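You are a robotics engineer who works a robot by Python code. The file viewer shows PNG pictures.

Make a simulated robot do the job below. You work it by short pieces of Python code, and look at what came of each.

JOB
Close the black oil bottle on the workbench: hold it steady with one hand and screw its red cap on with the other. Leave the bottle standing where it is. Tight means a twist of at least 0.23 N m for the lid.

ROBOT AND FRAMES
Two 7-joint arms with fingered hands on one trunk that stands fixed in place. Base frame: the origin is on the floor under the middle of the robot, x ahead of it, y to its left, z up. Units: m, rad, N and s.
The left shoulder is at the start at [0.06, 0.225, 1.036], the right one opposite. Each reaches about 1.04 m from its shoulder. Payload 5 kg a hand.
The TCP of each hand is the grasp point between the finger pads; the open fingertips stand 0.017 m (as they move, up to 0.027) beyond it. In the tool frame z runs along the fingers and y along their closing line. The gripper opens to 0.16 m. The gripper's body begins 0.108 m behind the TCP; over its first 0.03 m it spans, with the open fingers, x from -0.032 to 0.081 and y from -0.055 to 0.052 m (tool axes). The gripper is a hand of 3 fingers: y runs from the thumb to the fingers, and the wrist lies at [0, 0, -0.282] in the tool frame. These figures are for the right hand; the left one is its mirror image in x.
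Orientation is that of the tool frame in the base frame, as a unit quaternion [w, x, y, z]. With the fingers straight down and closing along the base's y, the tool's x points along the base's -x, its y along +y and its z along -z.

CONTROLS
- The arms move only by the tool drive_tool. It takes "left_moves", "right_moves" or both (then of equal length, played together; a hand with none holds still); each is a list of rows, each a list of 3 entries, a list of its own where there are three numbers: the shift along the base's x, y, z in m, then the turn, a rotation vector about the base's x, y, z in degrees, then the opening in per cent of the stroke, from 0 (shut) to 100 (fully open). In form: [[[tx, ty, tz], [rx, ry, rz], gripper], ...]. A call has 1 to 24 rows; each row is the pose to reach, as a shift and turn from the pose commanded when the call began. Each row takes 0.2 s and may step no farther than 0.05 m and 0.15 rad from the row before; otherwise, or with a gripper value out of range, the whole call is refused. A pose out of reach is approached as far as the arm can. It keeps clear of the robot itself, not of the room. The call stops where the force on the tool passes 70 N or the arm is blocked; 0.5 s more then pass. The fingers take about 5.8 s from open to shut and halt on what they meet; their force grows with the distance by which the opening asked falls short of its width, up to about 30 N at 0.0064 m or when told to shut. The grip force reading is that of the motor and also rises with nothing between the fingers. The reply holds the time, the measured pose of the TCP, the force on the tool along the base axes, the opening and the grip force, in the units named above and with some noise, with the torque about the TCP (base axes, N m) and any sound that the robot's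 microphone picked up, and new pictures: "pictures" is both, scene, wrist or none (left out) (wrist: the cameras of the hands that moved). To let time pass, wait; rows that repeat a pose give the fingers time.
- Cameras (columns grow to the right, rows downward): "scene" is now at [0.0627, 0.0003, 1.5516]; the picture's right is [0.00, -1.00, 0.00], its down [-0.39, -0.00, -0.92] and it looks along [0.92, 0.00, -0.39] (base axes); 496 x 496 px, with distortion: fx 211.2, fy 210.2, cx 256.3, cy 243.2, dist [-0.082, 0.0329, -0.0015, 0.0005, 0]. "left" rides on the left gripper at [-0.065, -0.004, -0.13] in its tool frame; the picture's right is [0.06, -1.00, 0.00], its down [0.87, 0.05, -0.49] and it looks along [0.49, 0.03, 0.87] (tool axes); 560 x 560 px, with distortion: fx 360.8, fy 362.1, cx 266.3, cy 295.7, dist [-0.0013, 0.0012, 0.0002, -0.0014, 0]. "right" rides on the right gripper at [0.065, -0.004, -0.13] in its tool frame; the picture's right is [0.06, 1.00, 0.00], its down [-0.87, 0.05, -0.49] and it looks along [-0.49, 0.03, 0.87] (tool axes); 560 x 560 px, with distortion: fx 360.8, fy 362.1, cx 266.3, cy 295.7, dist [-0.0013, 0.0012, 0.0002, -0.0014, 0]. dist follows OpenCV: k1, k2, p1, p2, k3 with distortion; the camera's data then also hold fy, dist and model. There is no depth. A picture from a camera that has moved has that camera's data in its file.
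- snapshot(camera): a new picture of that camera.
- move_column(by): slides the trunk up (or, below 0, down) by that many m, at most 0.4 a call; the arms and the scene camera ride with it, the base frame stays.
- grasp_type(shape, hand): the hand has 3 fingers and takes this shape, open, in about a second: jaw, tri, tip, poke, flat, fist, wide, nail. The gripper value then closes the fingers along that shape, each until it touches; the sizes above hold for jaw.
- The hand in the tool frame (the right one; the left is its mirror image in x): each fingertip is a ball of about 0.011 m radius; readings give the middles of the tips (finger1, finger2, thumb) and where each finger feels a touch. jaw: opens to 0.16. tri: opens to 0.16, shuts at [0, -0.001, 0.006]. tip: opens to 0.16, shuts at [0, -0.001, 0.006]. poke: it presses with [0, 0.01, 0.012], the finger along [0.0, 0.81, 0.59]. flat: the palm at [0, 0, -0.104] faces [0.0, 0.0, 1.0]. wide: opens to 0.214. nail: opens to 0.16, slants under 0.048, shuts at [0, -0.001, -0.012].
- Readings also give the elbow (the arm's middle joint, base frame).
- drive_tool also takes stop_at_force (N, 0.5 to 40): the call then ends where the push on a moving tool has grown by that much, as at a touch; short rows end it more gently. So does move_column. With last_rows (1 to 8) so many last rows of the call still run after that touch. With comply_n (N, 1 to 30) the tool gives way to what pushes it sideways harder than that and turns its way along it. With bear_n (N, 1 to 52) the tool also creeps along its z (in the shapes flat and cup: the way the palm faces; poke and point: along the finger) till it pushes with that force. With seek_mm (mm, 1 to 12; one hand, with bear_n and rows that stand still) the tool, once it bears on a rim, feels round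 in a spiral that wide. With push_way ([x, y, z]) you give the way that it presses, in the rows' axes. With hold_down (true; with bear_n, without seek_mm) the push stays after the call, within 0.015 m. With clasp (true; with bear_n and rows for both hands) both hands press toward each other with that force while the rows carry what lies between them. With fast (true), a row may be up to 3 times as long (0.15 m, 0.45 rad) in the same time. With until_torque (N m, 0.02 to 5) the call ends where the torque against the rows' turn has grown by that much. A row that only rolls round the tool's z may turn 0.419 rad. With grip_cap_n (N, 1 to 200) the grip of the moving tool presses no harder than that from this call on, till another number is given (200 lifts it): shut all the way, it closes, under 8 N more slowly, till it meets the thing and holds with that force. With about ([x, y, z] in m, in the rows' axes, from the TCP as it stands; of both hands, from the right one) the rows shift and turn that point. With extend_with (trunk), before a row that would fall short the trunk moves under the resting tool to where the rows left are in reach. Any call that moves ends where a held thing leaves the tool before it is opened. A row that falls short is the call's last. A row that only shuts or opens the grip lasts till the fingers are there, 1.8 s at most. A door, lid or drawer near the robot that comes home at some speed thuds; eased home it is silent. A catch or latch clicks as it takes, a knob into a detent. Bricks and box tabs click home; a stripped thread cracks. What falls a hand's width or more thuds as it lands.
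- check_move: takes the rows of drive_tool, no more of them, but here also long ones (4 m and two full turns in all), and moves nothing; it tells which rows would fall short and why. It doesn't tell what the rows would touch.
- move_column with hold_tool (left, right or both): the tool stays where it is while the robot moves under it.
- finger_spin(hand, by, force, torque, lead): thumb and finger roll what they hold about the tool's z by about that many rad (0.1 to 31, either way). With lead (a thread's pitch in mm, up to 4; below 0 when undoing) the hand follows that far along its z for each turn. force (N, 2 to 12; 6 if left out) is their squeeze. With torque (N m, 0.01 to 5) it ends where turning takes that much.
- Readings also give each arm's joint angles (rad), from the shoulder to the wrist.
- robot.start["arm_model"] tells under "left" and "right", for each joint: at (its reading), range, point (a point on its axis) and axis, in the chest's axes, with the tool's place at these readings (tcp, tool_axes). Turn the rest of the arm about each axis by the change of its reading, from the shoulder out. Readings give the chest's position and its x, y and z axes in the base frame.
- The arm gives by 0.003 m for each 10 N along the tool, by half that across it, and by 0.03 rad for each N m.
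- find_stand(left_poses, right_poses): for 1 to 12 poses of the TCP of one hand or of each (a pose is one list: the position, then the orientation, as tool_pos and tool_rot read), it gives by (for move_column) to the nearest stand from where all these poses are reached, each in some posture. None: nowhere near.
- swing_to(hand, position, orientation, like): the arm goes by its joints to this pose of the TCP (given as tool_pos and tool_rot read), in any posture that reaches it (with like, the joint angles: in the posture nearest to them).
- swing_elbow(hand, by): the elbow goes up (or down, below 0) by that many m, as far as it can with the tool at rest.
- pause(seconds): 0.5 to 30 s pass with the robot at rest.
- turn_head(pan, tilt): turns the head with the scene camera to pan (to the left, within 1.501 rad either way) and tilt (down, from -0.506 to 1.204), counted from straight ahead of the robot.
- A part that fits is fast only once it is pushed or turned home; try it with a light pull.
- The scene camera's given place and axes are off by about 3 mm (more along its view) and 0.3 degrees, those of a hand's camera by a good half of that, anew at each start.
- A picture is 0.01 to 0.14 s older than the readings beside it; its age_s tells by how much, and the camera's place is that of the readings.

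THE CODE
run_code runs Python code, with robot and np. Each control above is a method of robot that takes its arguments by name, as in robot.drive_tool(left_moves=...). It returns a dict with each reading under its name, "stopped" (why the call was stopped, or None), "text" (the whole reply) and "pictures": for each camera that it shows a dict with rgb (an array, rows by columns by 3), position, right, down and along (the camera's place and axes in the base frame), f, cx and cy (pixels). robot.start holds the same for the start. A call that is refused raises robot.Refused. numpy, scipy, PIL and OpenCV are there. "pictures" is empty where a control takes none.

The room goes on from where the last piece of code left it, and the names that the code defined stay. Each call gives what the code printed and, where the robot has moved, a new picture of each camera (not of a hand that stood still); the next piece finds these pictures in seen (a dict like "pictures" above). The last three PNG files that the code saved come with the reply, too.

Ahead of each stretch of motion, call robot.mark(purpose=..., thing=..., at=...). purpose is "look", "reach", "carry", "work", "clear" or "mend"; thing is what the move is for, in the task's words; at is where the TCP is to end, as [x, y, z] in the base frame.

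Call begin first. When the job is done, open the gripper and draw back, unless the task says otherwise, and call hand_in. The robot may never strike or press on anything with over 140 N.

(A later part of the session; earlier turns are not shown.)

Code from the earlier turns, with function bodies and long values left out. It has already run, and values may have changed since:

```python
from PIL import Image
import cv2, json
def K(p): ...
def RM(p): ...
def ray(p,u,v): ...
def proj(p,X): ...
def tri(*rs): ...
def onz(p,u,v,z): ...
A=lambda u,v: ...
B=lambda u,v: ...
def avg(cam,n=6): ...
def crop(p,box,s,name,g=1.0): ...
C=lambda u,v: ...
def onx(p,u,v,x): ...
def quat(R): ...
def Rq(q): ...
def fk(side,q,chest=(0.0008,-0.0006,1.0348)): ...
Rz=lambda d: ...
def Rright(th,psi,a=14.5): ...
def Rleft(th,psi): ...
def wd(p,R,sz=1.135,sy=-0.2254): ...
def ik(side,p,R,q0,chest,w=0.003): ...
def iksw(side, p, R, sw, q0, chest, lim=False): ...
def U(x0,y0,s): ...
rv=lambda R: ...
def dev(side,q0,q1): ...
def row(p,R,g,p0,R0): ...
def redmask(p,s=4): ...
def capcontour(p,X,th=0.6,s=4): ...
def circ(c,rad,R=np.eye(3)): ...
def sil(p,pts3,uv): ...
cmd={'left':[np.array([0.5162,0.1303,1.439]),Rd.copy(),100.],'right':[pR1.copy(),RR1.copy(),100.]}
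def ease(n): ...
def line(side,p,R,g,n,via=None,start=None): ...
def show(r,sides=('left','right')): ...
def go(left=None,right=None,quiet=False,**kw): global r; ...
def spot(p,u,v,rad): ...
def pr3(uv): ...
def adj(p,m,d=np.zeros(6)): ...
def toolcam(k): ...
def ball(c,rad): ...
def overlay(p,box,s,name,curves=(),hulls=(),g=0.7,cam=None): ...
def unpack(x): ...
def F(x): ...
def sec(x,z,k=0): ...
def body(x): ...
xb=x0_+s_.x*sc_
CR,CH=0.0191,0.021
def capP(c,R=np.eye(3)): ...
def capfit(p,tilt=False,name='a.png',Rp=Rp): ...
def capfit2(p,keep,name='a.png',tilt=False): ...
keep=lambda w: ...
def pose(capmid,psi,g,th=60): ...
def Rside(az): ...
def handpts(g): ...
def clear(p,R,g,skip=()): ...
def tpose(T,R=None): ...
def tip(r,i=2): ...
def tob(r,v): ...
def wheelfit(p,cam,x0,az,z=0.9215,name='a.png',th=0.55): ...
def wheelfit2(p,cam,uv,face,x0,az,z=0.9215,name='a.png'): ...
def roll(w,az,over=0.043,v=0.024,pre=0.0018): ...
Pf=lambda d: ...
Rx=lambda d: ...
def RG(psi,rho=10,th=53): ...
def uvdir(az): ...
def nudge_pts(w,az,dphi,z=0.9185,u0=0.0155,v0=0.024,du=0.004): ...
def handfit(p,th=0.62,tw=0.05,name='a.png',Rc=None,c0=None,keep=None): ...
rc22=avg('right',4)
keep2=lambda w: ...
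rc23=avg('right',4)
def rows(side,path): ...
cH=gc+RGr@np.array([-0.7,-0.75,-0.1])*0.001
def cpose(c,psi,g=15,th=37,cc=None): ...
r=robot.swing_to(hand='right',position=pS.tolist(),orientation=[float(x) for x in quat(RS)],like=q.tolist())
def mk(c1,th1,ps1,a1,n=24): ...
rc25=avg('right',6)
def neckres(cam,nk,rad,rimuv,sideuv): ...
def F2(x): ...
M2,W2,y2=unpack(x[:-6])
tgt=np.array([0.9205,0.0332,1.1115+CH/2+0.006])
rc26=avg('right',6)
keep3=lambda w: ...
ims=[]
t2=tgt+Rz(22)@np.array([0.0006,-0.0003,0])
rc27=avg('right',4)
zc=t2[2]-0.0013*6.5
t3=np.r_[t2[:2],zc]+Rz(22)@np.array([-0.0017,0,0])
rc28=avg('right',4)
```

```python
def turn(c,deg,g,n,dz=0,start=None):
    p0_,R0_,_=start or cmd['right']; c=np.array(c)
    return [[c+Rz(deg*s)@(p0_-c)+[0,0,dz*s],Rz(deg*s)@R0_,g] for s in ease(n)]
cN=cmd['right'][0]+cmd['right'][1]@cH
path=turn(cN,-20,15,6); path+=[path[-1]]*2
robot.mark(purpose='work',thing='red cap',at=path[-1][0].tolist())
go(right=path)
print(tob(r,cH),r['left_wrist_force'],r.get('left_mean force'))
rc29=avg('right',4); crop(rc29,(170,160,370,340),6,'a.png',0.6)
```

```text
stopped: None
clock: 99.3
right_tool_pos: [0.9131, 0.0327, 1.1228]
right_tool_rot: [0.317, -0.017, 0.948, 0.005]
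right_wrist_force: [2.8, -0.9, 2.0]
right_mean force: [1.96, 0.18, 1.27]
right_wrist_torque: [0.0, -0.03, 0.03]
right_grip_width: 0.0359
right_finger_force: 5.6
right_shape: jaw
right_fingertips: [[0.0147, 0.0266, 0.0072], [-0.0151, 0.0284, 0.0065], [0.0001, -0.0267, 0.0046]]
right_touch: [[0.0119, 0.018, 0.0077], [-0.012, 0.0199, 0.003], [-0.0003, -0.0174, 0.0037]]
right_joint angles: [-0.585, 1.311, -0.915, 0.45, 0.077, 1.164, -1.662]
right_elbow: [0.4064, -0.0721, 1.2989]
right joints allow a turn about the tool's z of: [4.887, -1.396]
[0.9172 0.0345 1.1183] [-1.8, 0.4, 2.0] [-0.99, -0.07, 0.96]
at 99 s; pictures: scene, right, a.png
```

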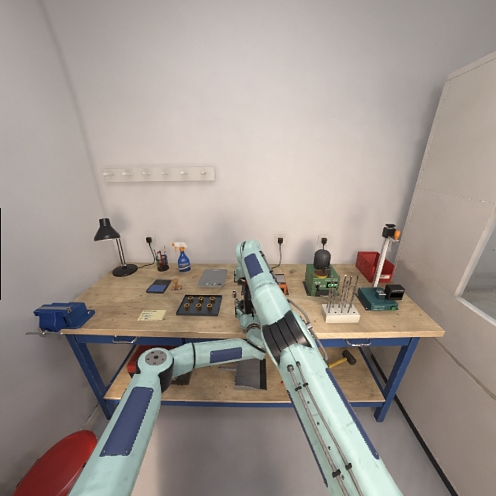

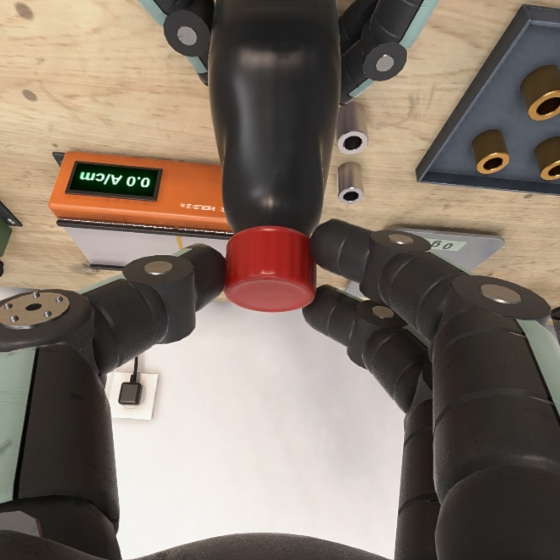

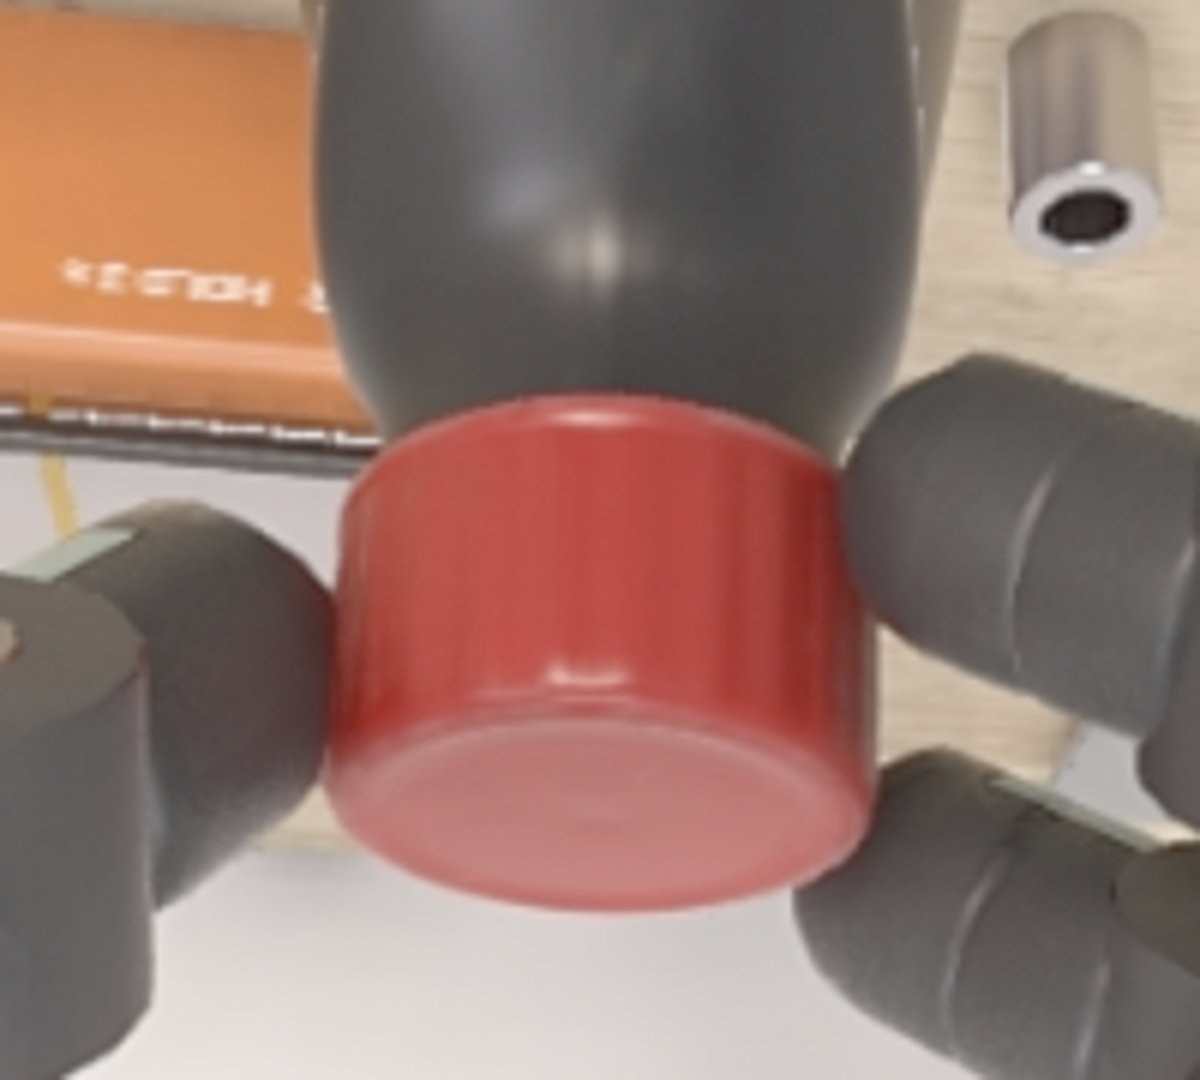

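```python
cN=cN+[0.0015,0,0.0012]
def back(c,ps0,ps1,th0,th1,n,g=31):
    p0_,R0_,_=cmd['right']; off=p0_-cpose(c,ps0,th=th0)[0]; out=[[p0_,R0_,27]]
    for s in ease(n):
        p,R,_=cpose(c,ps0+s*(ps1-ps0),th=th0+min(1,2*s)*(th1-th0)); out.append([p+(1-s)*off,R,g])
    return out
TH=48; P1,P2=52,-19
path=back(cN,2,P1,37,TH,9)
print([round(wd(*cpose(cN,s,th=TH)[:2],1.1555),4) for s in (P1,P2)])
t=robot.check_move(right_moves=rows('right',path+[cpose(cN,s,th=TH) for s in (35,17,0,P2,0,17,35,P1,35,17,0,P2)]))['text']; print(t)
if 'every row' in t:
    robot.mark(purpose='reach',thing='red cap',at=path[-1][0].tolist())
    go(right=path)
    rc30=avg('right',4)
    RT48=Rleft(TH,0).T@Rz(180)
    c30,_=handfit(rc30,tw=0.1,Rc=RT48,c0=cH,th=0.62); print(tob(r,c30))
```

```text
[np.float64(0.7501), np.float64(0.7493)]
every row is in reach
right fingertips at the last pose, as now bent (base frame): [[0.917, 0.061, 1.11], [0.936, 0.055, 1.132], [0.908, 0.007, 1.122]]
stopped: None
clock: 102.6
right_tool_pos: [0.9174, 0.029, 1.1249]
right_tool_rot: [0.365, -0.398, 0.823, 0.178]
right_wrist_force: [0.1, 0.8, 0.1]
right_wrist_torque: [0.01, 0.0, 0.0]
right_grip_width: 0.0515
right_finger_force: 0.0
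right_shape: jaw
right_fingertips: [[0.0155, 0.0345, 0.0062], [-0.0146, 0.0348, 0.0067], [0.0007, -0.0375, 0.0039]]
right_joint angles: [-0.225, 1.176, -0.157, 0.508, 0.155, 1.105, -2.829]
right_elbow: [0.4384, -0.1918, 1.2934]
right joints allow a turn about the tool's z of: [6.109, -0.175]
cap [-0.01 -2.32 -3.46 -0.02  2.16] tips in cap frame [[11.0, -30.6, -8.2], [-10.3, -30.9, 13.1], [2.3, 41.4, 4.1]]
[0.9173 0.0353 1.1178]
at 103 s; pictures: scene, right, a.png
```

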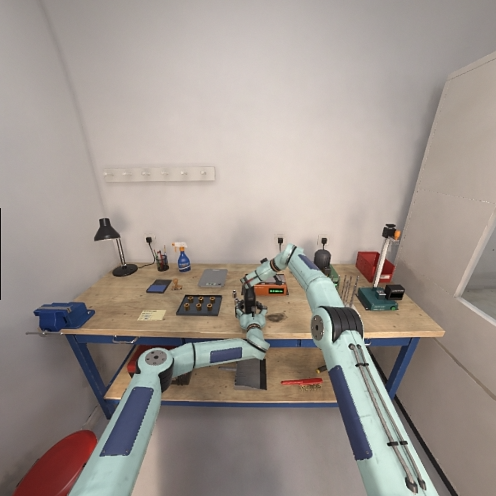

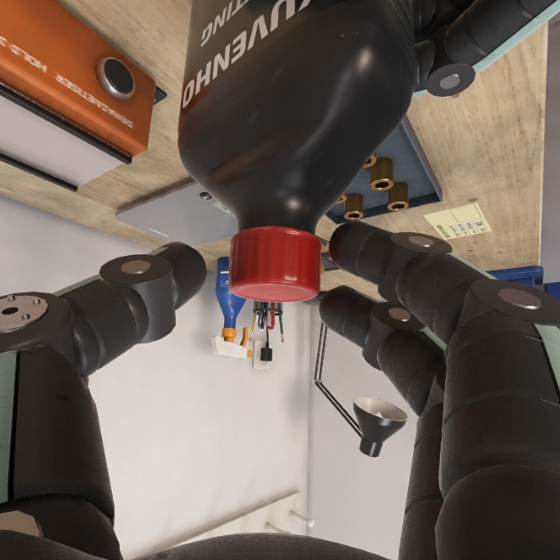

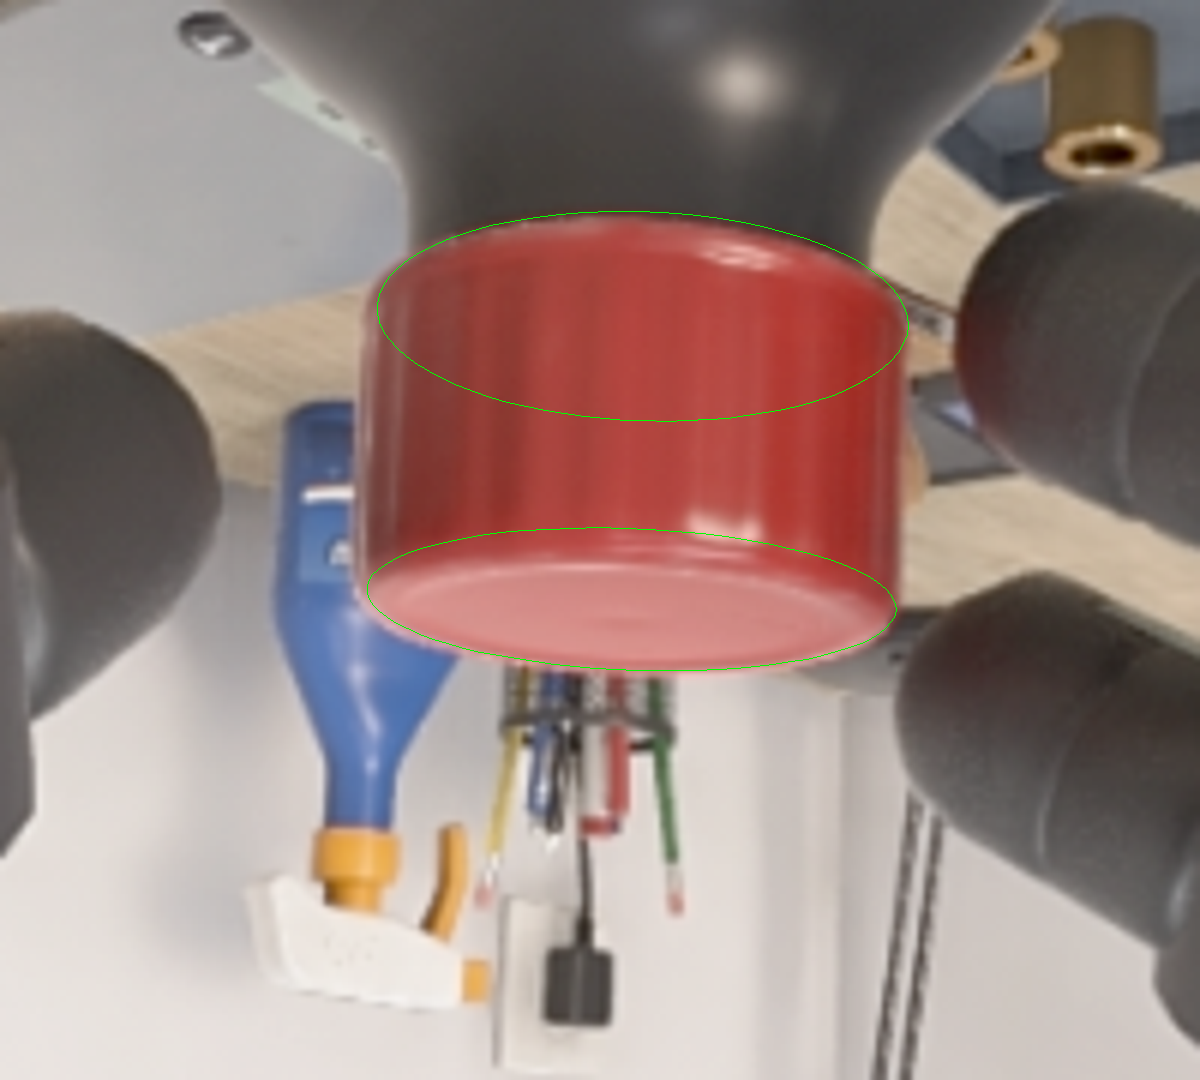

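```python
cN=cN+Rz(52)@np.array([0,0.0021,-0.0028])
def brief(r): print('  stop',r['stopped'],'F',r['right_wrist_force'],r.get('right_mean force'),'T',r['right_wrist_torque'],'LT',r['left_wrist_torque'],'w',r['right_grip_width'],'gf',r['right_finger_force'],'touch',r.get('right_touch'),'cap',tob(r,cH),[l for l in r['text'].split('\n') if 'sound' in l or 'heard' in l])
robot.mark(purpose='work',thing='red cap',at=cpose(cN,P2,th=TH)[0].tolist())
go(right=[cpose(cN,P1,27,TH),cpose(cN,P1,15,TH)],grip_cap_n=9,quiet=True); brief(r)
rc31=avg('right',2)
if not r['stopped'] and r['right_finger_force']>4:
    path=[cpose(cN-[0,0,0.0006+0.0008*s],P1+s*(P2-P1),15,TH) for s in ease(12)]
    go(right=path,until_torque=0.2,quiet=True); brief(r)
rc32=avg('right',2)
def pair(ps,name='a.png',box=(190,180,360,340),s=4):
    Image.fromarray(np.hstack([np.array(Image.fromarray((255*(p['rgb']/255.)**0.65).astype(np.uint8)).crop(box).resize(((box[2]-box[0])*s,(box[3]-box[1])*s),Image.BICUBIC)) for p in ps])).save(name)
pair([rc31,rc32])
```

```text
stop None F [-0.6, 0.3, 0.8] None T [-0.03, 0.0, 0.02] LT [0.04, 0.02, -0.01] w 0.0363 gf 9.0 touch [[0.0124, 0.0203, 0.0075], [-0.0131, 0.0195, 0.0034], [0.0002, -0.0174, 0.0045]] cap [0.9175 0.034  1.1181] []
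  stop None F [2.2, 0.1, 0.8] None T [0.0, -0.03, 0.02] LT [0.0, -0.02, -0.04] w 0.0349 gf 8.6 touch [[0.0124, 0.0194, 0.0081], [-0.013, 0.0192, 0.0021], [0.0006, -0.0175, 0.0036]] cap [0.9164 0.0353 1.1178] []
at 109 s; pictures: scene, right, a.png
```

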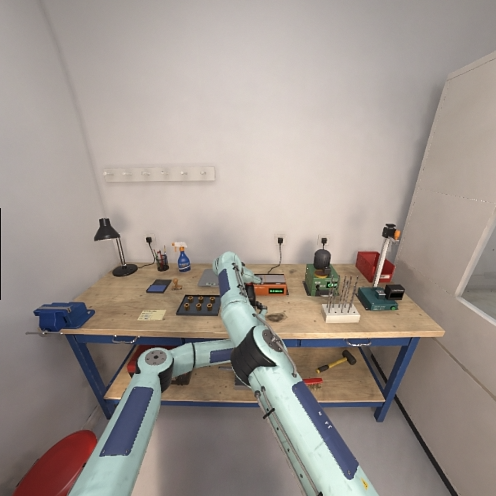

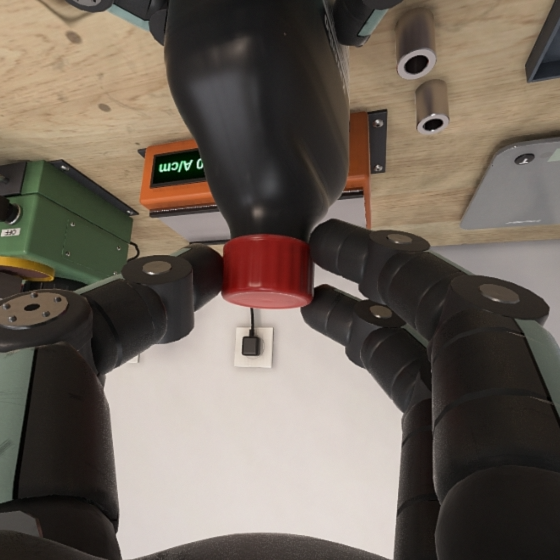

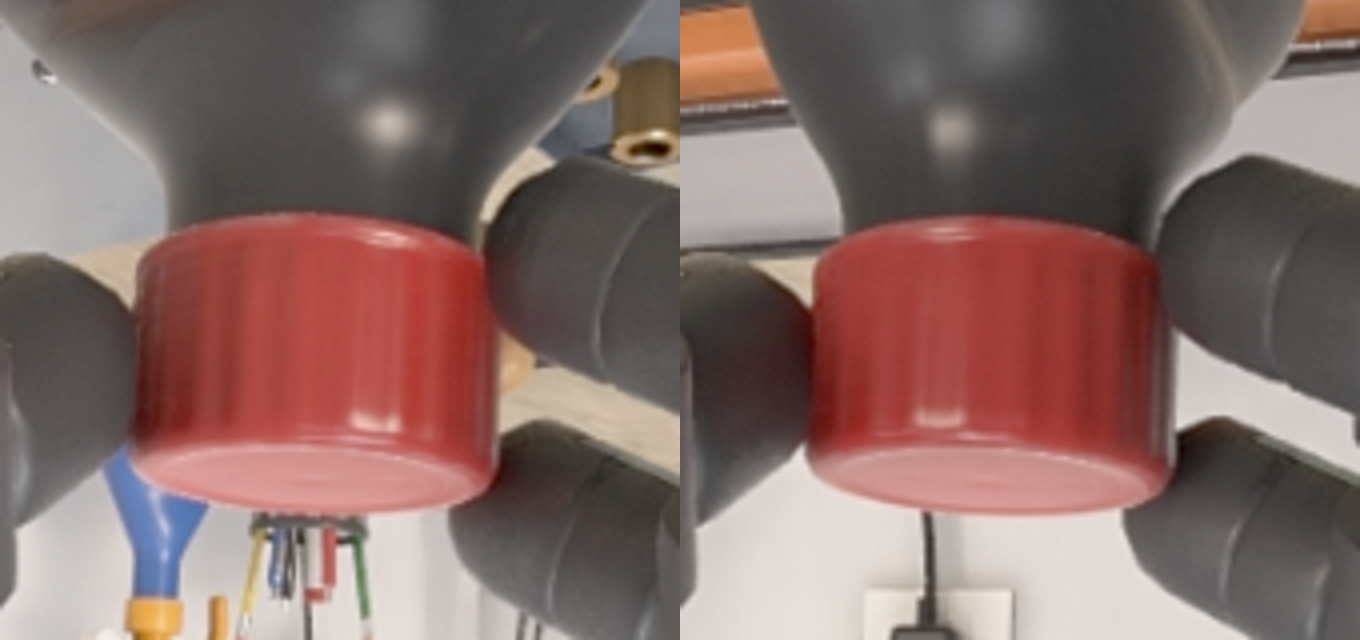

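```python
def regrip(cap_n,ps0=None):
    path=back(cN,P2 if ps0 is None else ps0,P1,TH,TH,12,g=29); path[-1][2]=27
    robot.mark(purpose='reach',thing='red cap',at=path[-1][0].tolist())
    go(right=path+[cpose(cN,P1,15,TH)],grip_cap_n=cap_n,quiet=True); brief(r)
def stroke(tq,press=0.0006,lead=0.0008,n=12):
    path=[cpose(cN-[0,0,press+lead*s],P1+s*(P2-P1),15,TH) for s in ease(n)]
    robot.mark(purpose='work',thing='red cap',at=path[-1][0].tolist())
    go(right=path,until_torque=tq,quiet=True); brief(r)
cN=cN+[0.0006,0,-0.0005]
regrip(12); rc33=avg('right',2)
pair([rc31,rc33]); print(r['right_joint angles'],r['right_elbow'],r['clock'])
def shift(p,q,box):
    a_,b_=[cv2.GaussianBlur(z['rgb'].astype(np.float32).mean(2),(0,0),1.0) for z in (p,q)]
    x0,y0,x1,y1=box; Wm=np.array([[1,0,x0],[0,1,y0]],np.float32)
    cc_,Wm=cv2.findTransformECC(a_[y0:y1,x0:x1].copy(),b_,Wm,cv2.MOTION_TRANSLATION); return (Wm[:,2]-[x0,y0]).round(2)
print('bottle',shift(rc31,rc33,(205,185,320,222)),'cap',shift(rc31,rc33,(240,228,295,312)))
```

```text
stop None F [-0.4, 0.1, 0.1] None T [-0.02, 0.03, 0.04] LT [0.06, 0.02, -0.01] w 0.0346 gf 11.9 touch [[0.012, 0.0196, 0.0079], [-0.0125, 0.0207, 0.0036], [0.0009, -0.0177, 0.0046]] cap [0.9179 0.0353 1.1168] []
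[-0.225, 1.166, -0.154, 0.543, 0.176, 1.079, -2.84] [0.4363, -0.1929, 1.2994] 113.5
bottle [0.7  2.14] cap [-1.4   0.27]
at 114 s; pictures: scene, right, a.png
```

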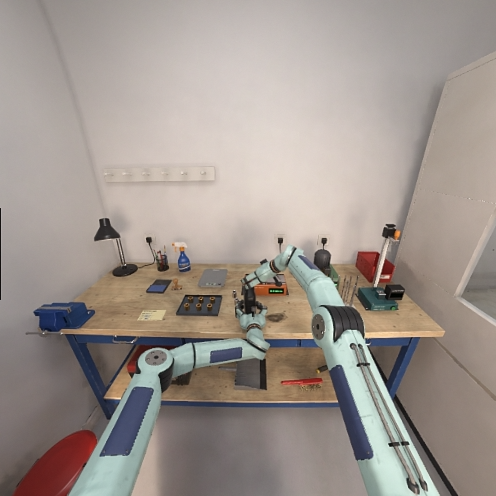

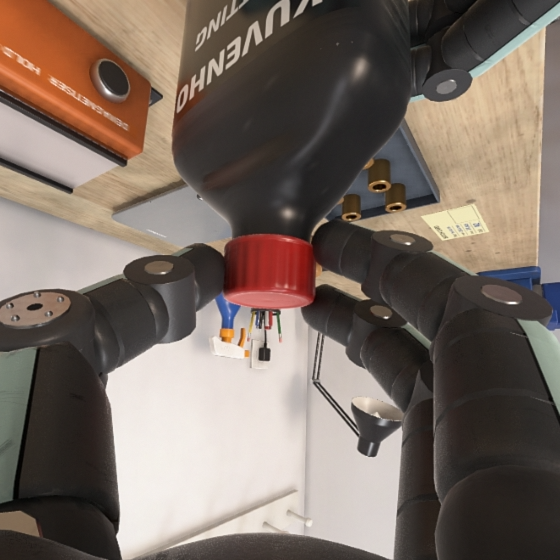

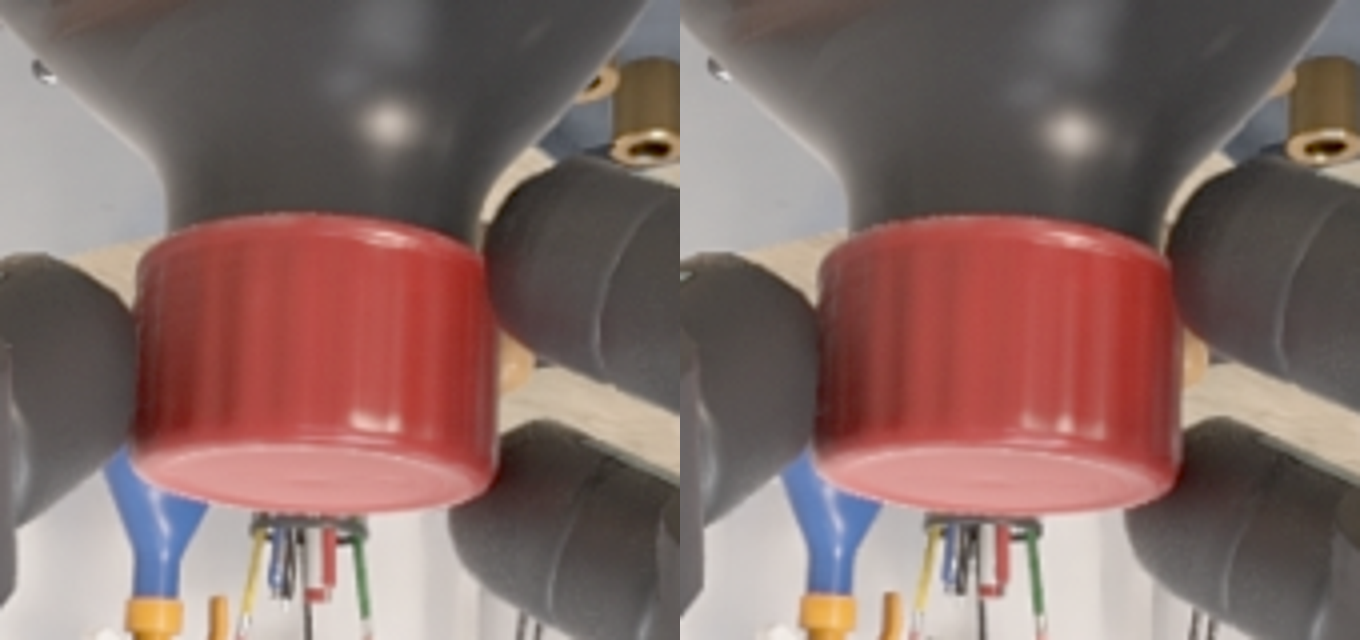

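```python
hist=[rc33]
for k in range(4):
    stroke(0.18)
    if r['stopped'] or abs(r['right_wrist_torque'][2])>0.1 or np.linalg.norm(r['right_wrist_force'])>7: break
    cN=cN+[0,0,-0.00075]
    regrip(14); hist.append(avg('right',2))
    print('bottle',shift(rc31,hist[-1],(205,185,320,215)),'cap',shift(rc31,hist[-1],(240,232,295,312)))
    if r['stopped'] or np.linalg.norm(r['right_wrist_force'])>6: break
print(k,r['clock']); pair([hist[-1],avg('right',2)])
```

```text
stop None F [1.0, -0.7, -0.1] None T [-0.02, 0.01, 0.03] LT [0.02, 0.05, -0.03] w 0.0343 gf 11.9 touch [[0.0127, 0.0192, 0.0081], [-0.0127, 0.0193, 0.004], [0.0003, -0.0175, 0.0038]] cap [0.9174 0.0338 1.1163] []
  stop None F [0.7, 1.3, 0.6] None T [0.0, -0.02, -0.01] LT [0.06, 0.01, -0.04] w 0.0337 gf 13.7 touch [[0.0129, 0.0198, 0.0055], [-0.0126, 0.0191, 0.0057], [-0.0003, -0.0184, 0.0046]] cap [0.9174 0.0362 1.1158] []
bottle [0.88 5.62] cap [-0.63  1.79]
  stop stopped in row 8 (right hand): the torque grew by the amount asked; the commanded pose is now the measured one F [1.2, -1.2, 0.9] None T [-0.11, -0.04, -0.02] LT [-0.08, -0.07, 0.03] w 0.0335 gf 14.5 touch [[0.0123, 0.0193, 0.006], [-0.0123, 0.0189, 0.005], [0.0004, -0.0176, 0.0036]] cap [0.918  0.0352 1.1153] []
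1 125.0
at 125 s; pictures: scene, right, a.png
```

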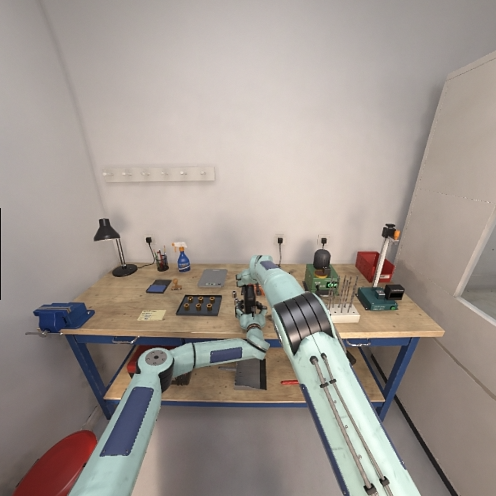

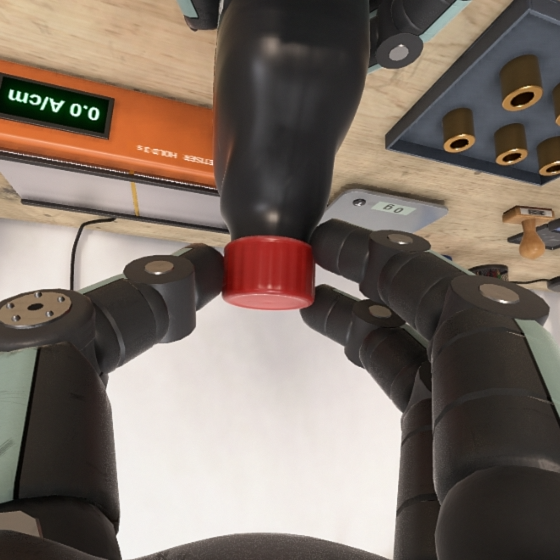

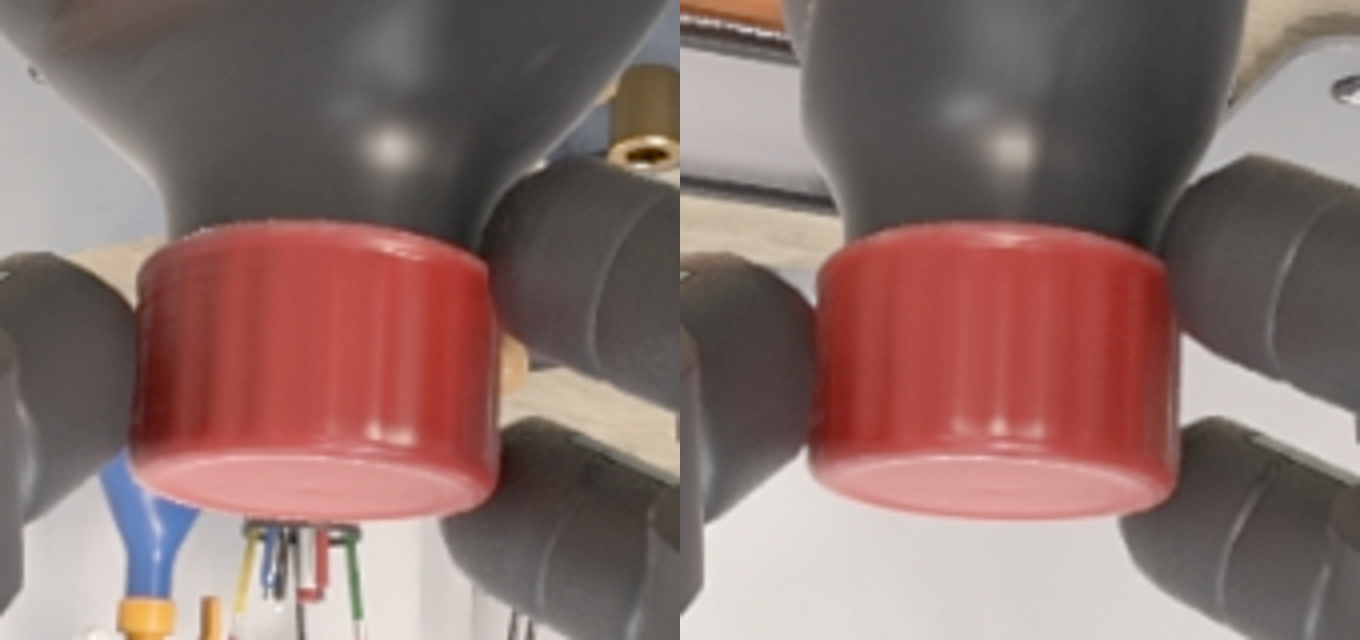

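```python
def psi_now(R=None):
    z=(Rq(r['right_tool_rot']) if R is None else R)[:,2]; return np.degrees(np.arctan2(z[1],z[0]))
print(psi_now(),r['text'].split('\n')[-4:])
cM=cmd['right'][0]+cmd['right'][1]@cH
path=turn(cM,-12,15,6,dz=0.0003)
robot.mark(purpose='work',thing='red cap',at=path[-1][0].tolist())
go(right=path,until_torque=0.25); print(psi_now(),r['left_wrist_torque'])
```

```text
14.194607514747622 ['chest position: [0.0002, 0.001, 1.1535]', 'chest axes: [[1.0, -0.0003, 0.0], [0.0003, 1.0, -0.0006], [0.0, 0.0006, 1.0]]', 'head pan, tilt: [0.003, 0.4]', 'stopped in row 8 (right hand): the torque grew by the amount asked; the commanded pose is now the measured one']
stopped: None
clock: 126.6
right_tool_pos: [0.9122, 0.032, 1.1189]
right_tool_rot: [0.405, -0.016, 0.914, 0.009]
right_wrist_force: [2.1, -0.2, 1.0]
right_wrist_torque: [-0.05, -0.02, 0.03]
right_grip_width: 0.0335
right_finger_force: 13.9
right_shape: jaw
right_fingertips: [[0.015, 0.0269, 0.0057], [-0.0152, 0.027, 0.0058], [0.0002, -0.0275, 0.0048]]
right_touch: [[0.0139, 0.0186, 0.0053], [-0.0125, 0.0189, 0.0053], [0.0006, -0.0197, 0.0046]]
right_joint angles: [-0.77, 1.204, -0.927, 0.949, 0.25, 0.597, -1.56]
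right_elbow: [0.3554, -0.0348, 1.3528]
right joints allow a turn about the tool's z of: [5.061, -1.92]
2.2759171620693466 [0.0, -0.01, -0.03]
at 127 s; pictures: scene, right
```

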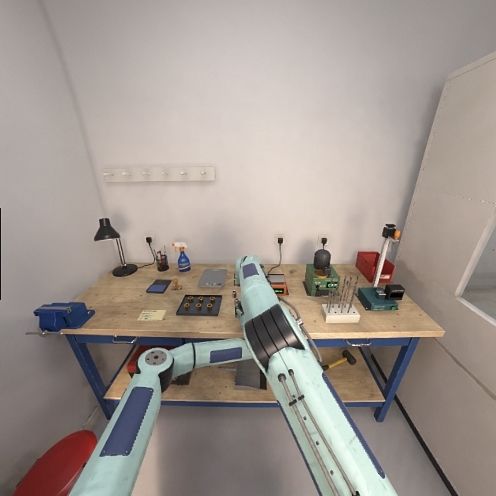

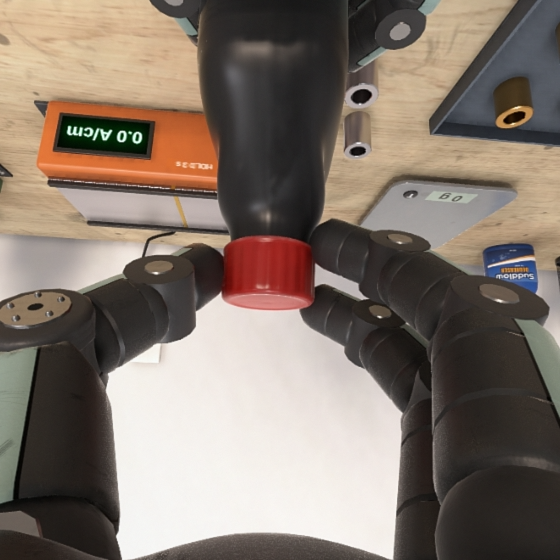

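```python
cN=cmd['right'][0]+cmd['right'][1]@cH+[0.001,0,0.0003]
ps=psi_now(cmd['right'][1])
path=[cpose(cN,ps+s*(P2-ps),15,TH) for s in ease(5)]
go(right=path,until_torque=0.25,quiet=True); brief(r)
total=20+71*3
def ok(): return not r['stopped'] and abs(r['right_wrist_torque'][2])<0.11 and np.linalg.norm(r['right_wrist_force'])<6
for k in range(3):
    if not ok(): break
    regrip(14); hist.append(avg('right',2))
    print('bottle',shift(hist[-2],hist[-1],(205,185,320,215)),'cap',shift(hist[-2],hist[-1],(240,232,295,312)))
    if not ok(): break
    stroke(0.25,press=0.0002,n=14); total+=P1-psi_now(); cN=cN+[0,0,-0.00075]
print(k,total,psi_now(),r['clock']); pair([hist[-1],avg('right',2)])
```

```text
stop None F [-0.7, -0.5, -1.5] None T [-0.01, 0.04, 0.05] LT [-0.04, -0.02, 0.0] w 0.0335 gf 13.8 touch [[0.0128, 0.0199, 0.0062], [-0.012, 0.0191, 0.0046], [0.0007, -0.019, 0.0034]] cap [0.9185 0.0354 1.1157] []
  stop None F [-0.6, 0.7, -0.6] None T [-0.01, 0.02, 0.01] LT [0.04, -0.01, 0.02] w 0.0338 gf 14.1 touch [[0.0131, 0.0213, 0.0088], [-0.0133, 0.0202, 0.0048], [-0.0014, -0.0176, 0.0042]] cap [0.9187 0.0355 1.1162] []
bottle [ 2.93 -1.98] cap [ 1.07 -3.47]
  stop stopped in row 7 (right hand): the torque grew by the amount asked; the commanded pose is now the measured one F [1.0, 1.5, 0.8] None T [-0.04, 0.0, 0.05] LT [0.01, 0.02, -0.08] w 0.033 gf 14.4 touch [[0.0126, 0.02, 0.0084], [-0.0127, 0.0196, 0.0047], [-0.001, -0.0165, 0.0049]] cap [0.9183 0.0334 1.117 ] []
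1 260.0169729409688 24.98302705903123 135.7
at 136 s; pictures: scene, right, a.png
```

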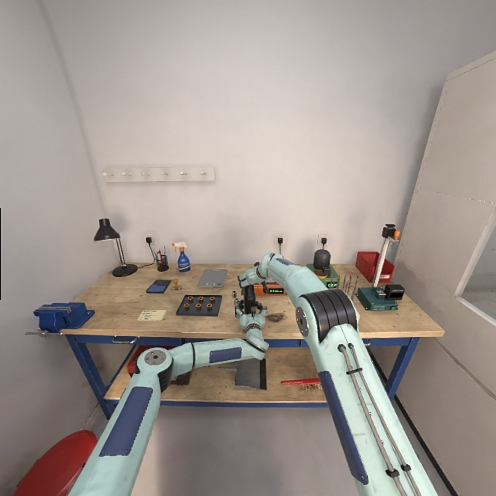

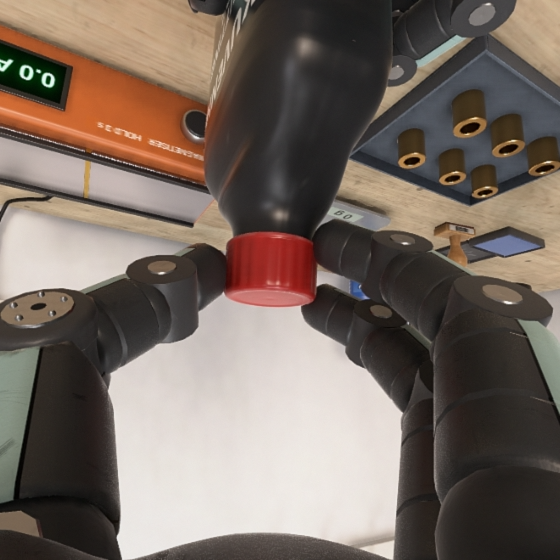

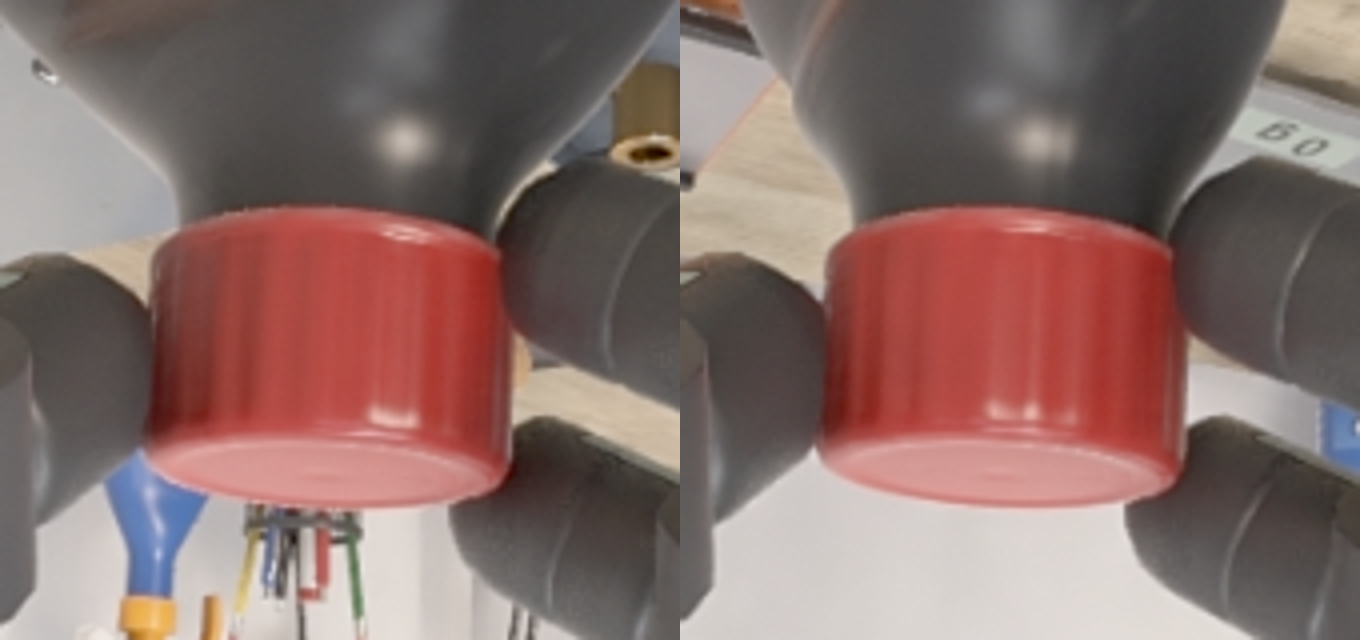

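```python
cM=cmd['right'][0]+cmd['right'][1]@(cH+[0,0.001,0])
path=turn(cM,-8,15,5)
robot.mark(purpose='work',thing='red cap',at=path[-1][0].tolist())
pa_=avg('right',2)
go(right=path,until_torque=0.4); print(psi_now(),r['left_wrist_torque'],r['left_wrist_force'])
pair([pa_,avg('right',2)])
```

```text
stopped: None
clock: 137.5
right_tool_pos: [0.9145, 0.0321, 1.1199]
right_tool_rot: [0.402, -0.138, 0.903, 0.062]
right_wrist_force: [-0.4, 0.1, 0.2]
right_wrist_torque: [-0.09, 0.08, 0.29]
right_grip_width: 0.033
right_finger_force: 13.8
right_shape: jaw
right_fingertips: [[0.0149, 0.0265, 0.0051], [-0.0145, 0.0263, 0.006], [-0.0004, -0.0275, 0.0047]]
right_touch: [[0.0125, 0.0204, 0.0084], [-0.0132, 0.0201, 0.0046], [0.0004, -0.0171, 0.0053]]
right_joint angles: [-0.606, 1.063, -0.606, 1.002, 0.264, 0.511, -1.96]
right_elbow: [0.3755, -0.1031, 1.379]
right joints allow a turn about the tool's z of: [5.411, -1.745]
17.45651927693375 [0.0, 0.04, -0.23] [-0.2, 0.2, 1.2]
at 138 s; pictures: scene, right, a.png
```

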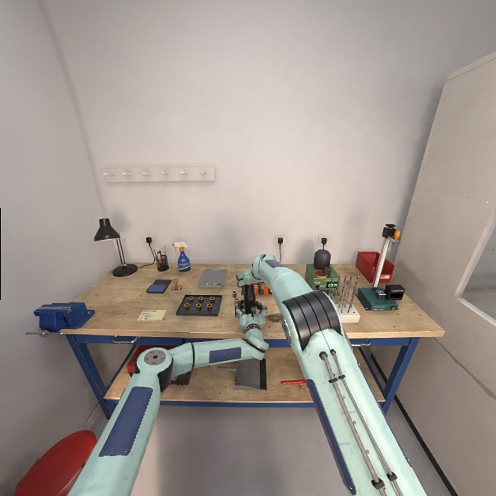

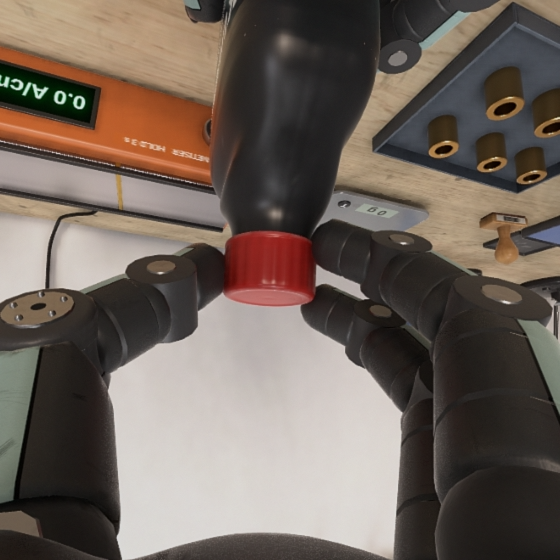

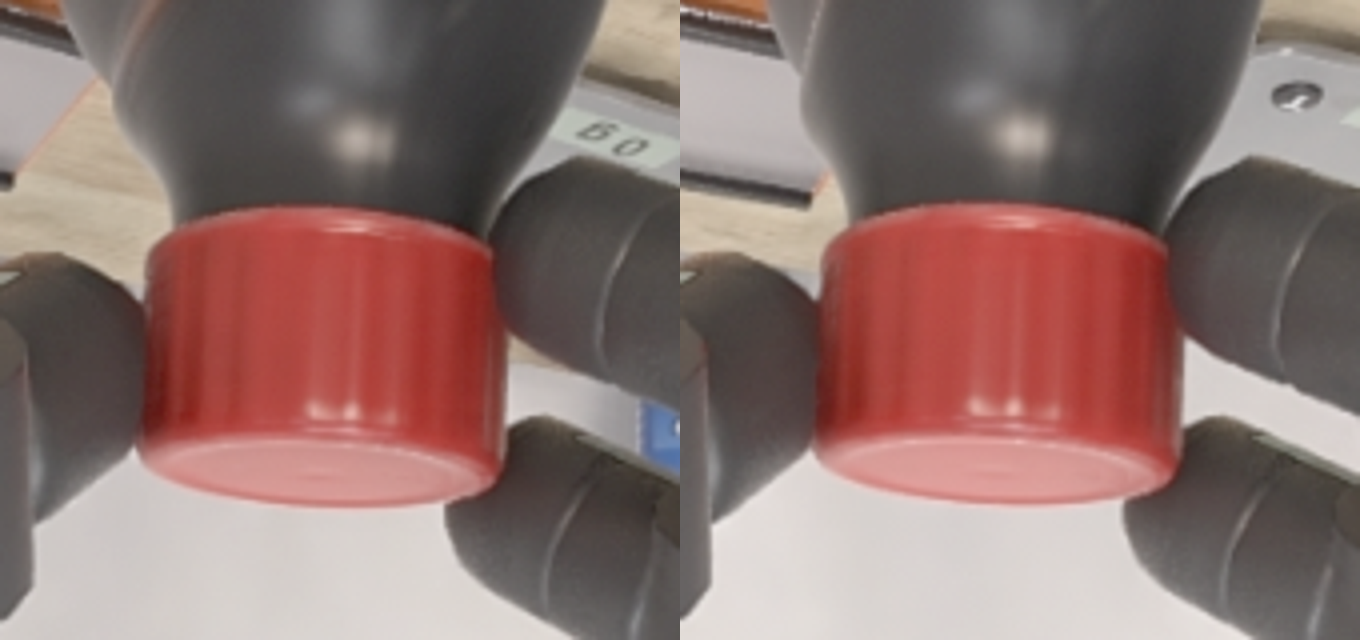

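```python
path=turn(cM,-4,15,4)
robot.mark(purpose='work',thing='red cap',at=path[-1][0].tolist())
go(right=path); print(psi_now(),r['left_wrist_torque'],r['left_wrist_force'])
pair([pa_,avg('right',2)])
```

```text
stopped: None
clock: 138.8
right_tool_pos: [0.9145, 0.0312, 1.1205]
right_tool_rot: [0.404, -0.108, 0.907, 0.047]
right_wrist_force: [1.4, 0.0, -0.3]
right_wrist_torque: [-0.08, 0.09, 0.34]
right_grip_width: 0.0328
right_finger_force: 14.0
right_shape: jaw
right_fingertips: [[0.0156, 0.0272, 0.0058], [-0.0145, 0.0263, 0.006], [-0.0004, -0.0275, 0.0047]]
right_touch: [[0.0133, 0.0195, 0.0077], [-0.0133, 0.0194, 0.0049], [0.0002, -0.0183, 0.005]]
right_joint angles: [-0.661, 1.091, -0.695, 1.004, 0.26, 0.511, -1.848]
right_elbow: [0.3672, -0.0845, 1.3733]
right joints allow a turn about the tool's z of: [5.411, -1.745]
13.42622637764247 [0.01, 0.0, -0.3] [-0.4, 0.1, 1.6]
at 139 s; pictures: scene, right, a.png
```

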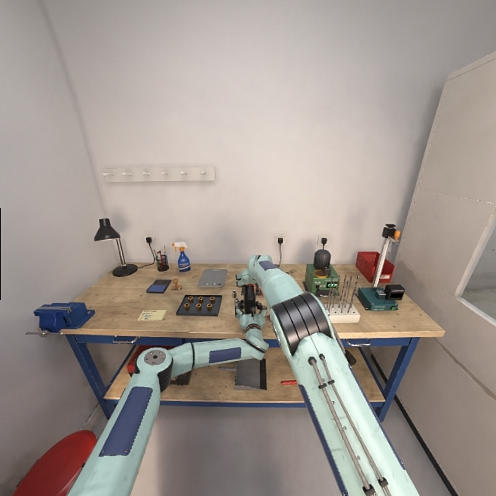

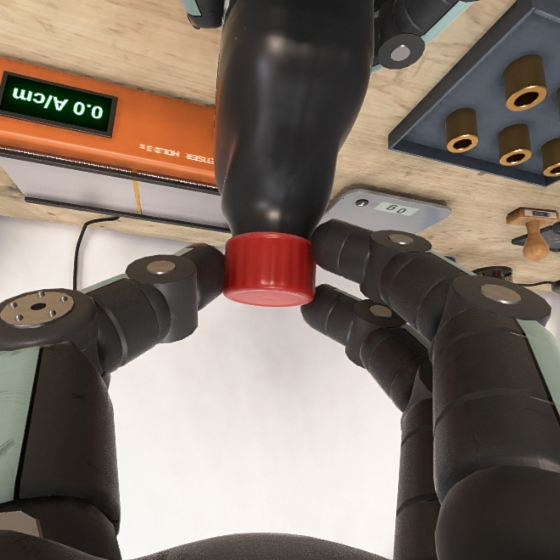

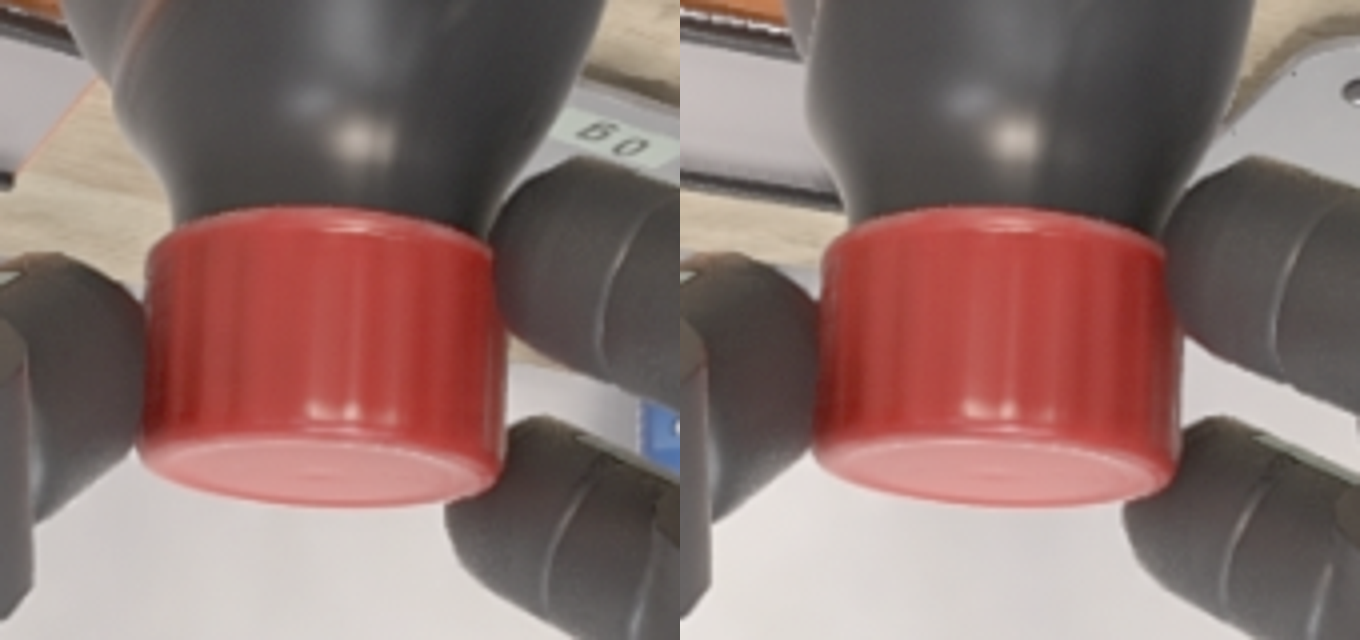

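```python
p0_,R0_,_=cmd['right']
pRe=np.array([0.79,-0.17,1.2])
robot.mark(purpose='clear',thing='red cap',at=pRe.tolist())
go(right=[[p0_,R0_,32]]+line('right',pRe,R0_,45,12,via=p0_-0.11*R0_[:,2],start=[p0_,R0_,32]),quiet=True); print(r['stopped'],r['right_wrist_force'],r['left_wrist_force'],r['left_wrist_torque'])
p0_,R0_,_=cmd['left']; pLe=np.array([0.77,0.025,1.06])
robot.mark(purpose='clear',thing='black oil bottle',at=pLe.tolist())
go(left=[[p0_,R0_,50]]+line('left',pLe,R0_,75,12,via=p0_-0.1*R0_[:,2],start=[p0_,R0_,50]))
lcE=avg('left',4); scE=avg('scene',4); LE=adj(lcE,M2['l'])
u0,v0=proj(LE,y2[13:16])[0].astype(int)
overlay(lcE,(u0-65,max(v0-50,0),u0+65,max(v0-50,0)+130),7,'a.png',curves=[circ(y2[13:16],y2[16])],cam=LE,g=0.6)
overlay(lcE,(u0-90,30,u0+90,450),2,'b.png',hulls=[body(xb)],cam=LE,g=0.7)
crop(scE,(130,240,460,400),4,'c.png',0.8)
```

```text
None [-0.4, 0.0, 0.6] [-0.3, 0.6, 0.3] [-0.03, 0.0, -0.04]
stopped: None
clock: 147.6
left_tool_pos: [0.7685, 0.0248, 1.0606]
left_tool_rot: [0.674, -0.044, 0.737, 0.037]
left_wrist_force: [-0.2, 0.3, 0.0]
left_wrist_torque: [0.02, 0.0, 0.0]
left_grip_width: 0.1177
left_finger_force: 0.0
left_shape: jaw
left_fingertips: [[-0.0143, 0.0698, 0.0069], [0.0143, 0.0704, 0.0068], [0.0003, -0.0721, 0.0043]]
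left_joint angles: [0.424, 1.564, 1.176, 1.934, 0.616, -2.025, 0.705]
left_elbow: [0.4417, 0.344, 1.0981]
left joints allow a turn about the tool's z of: [5.934, -2.793]
at 148 s; pictures: scene, right, left, a.png, b.png, c.png
```

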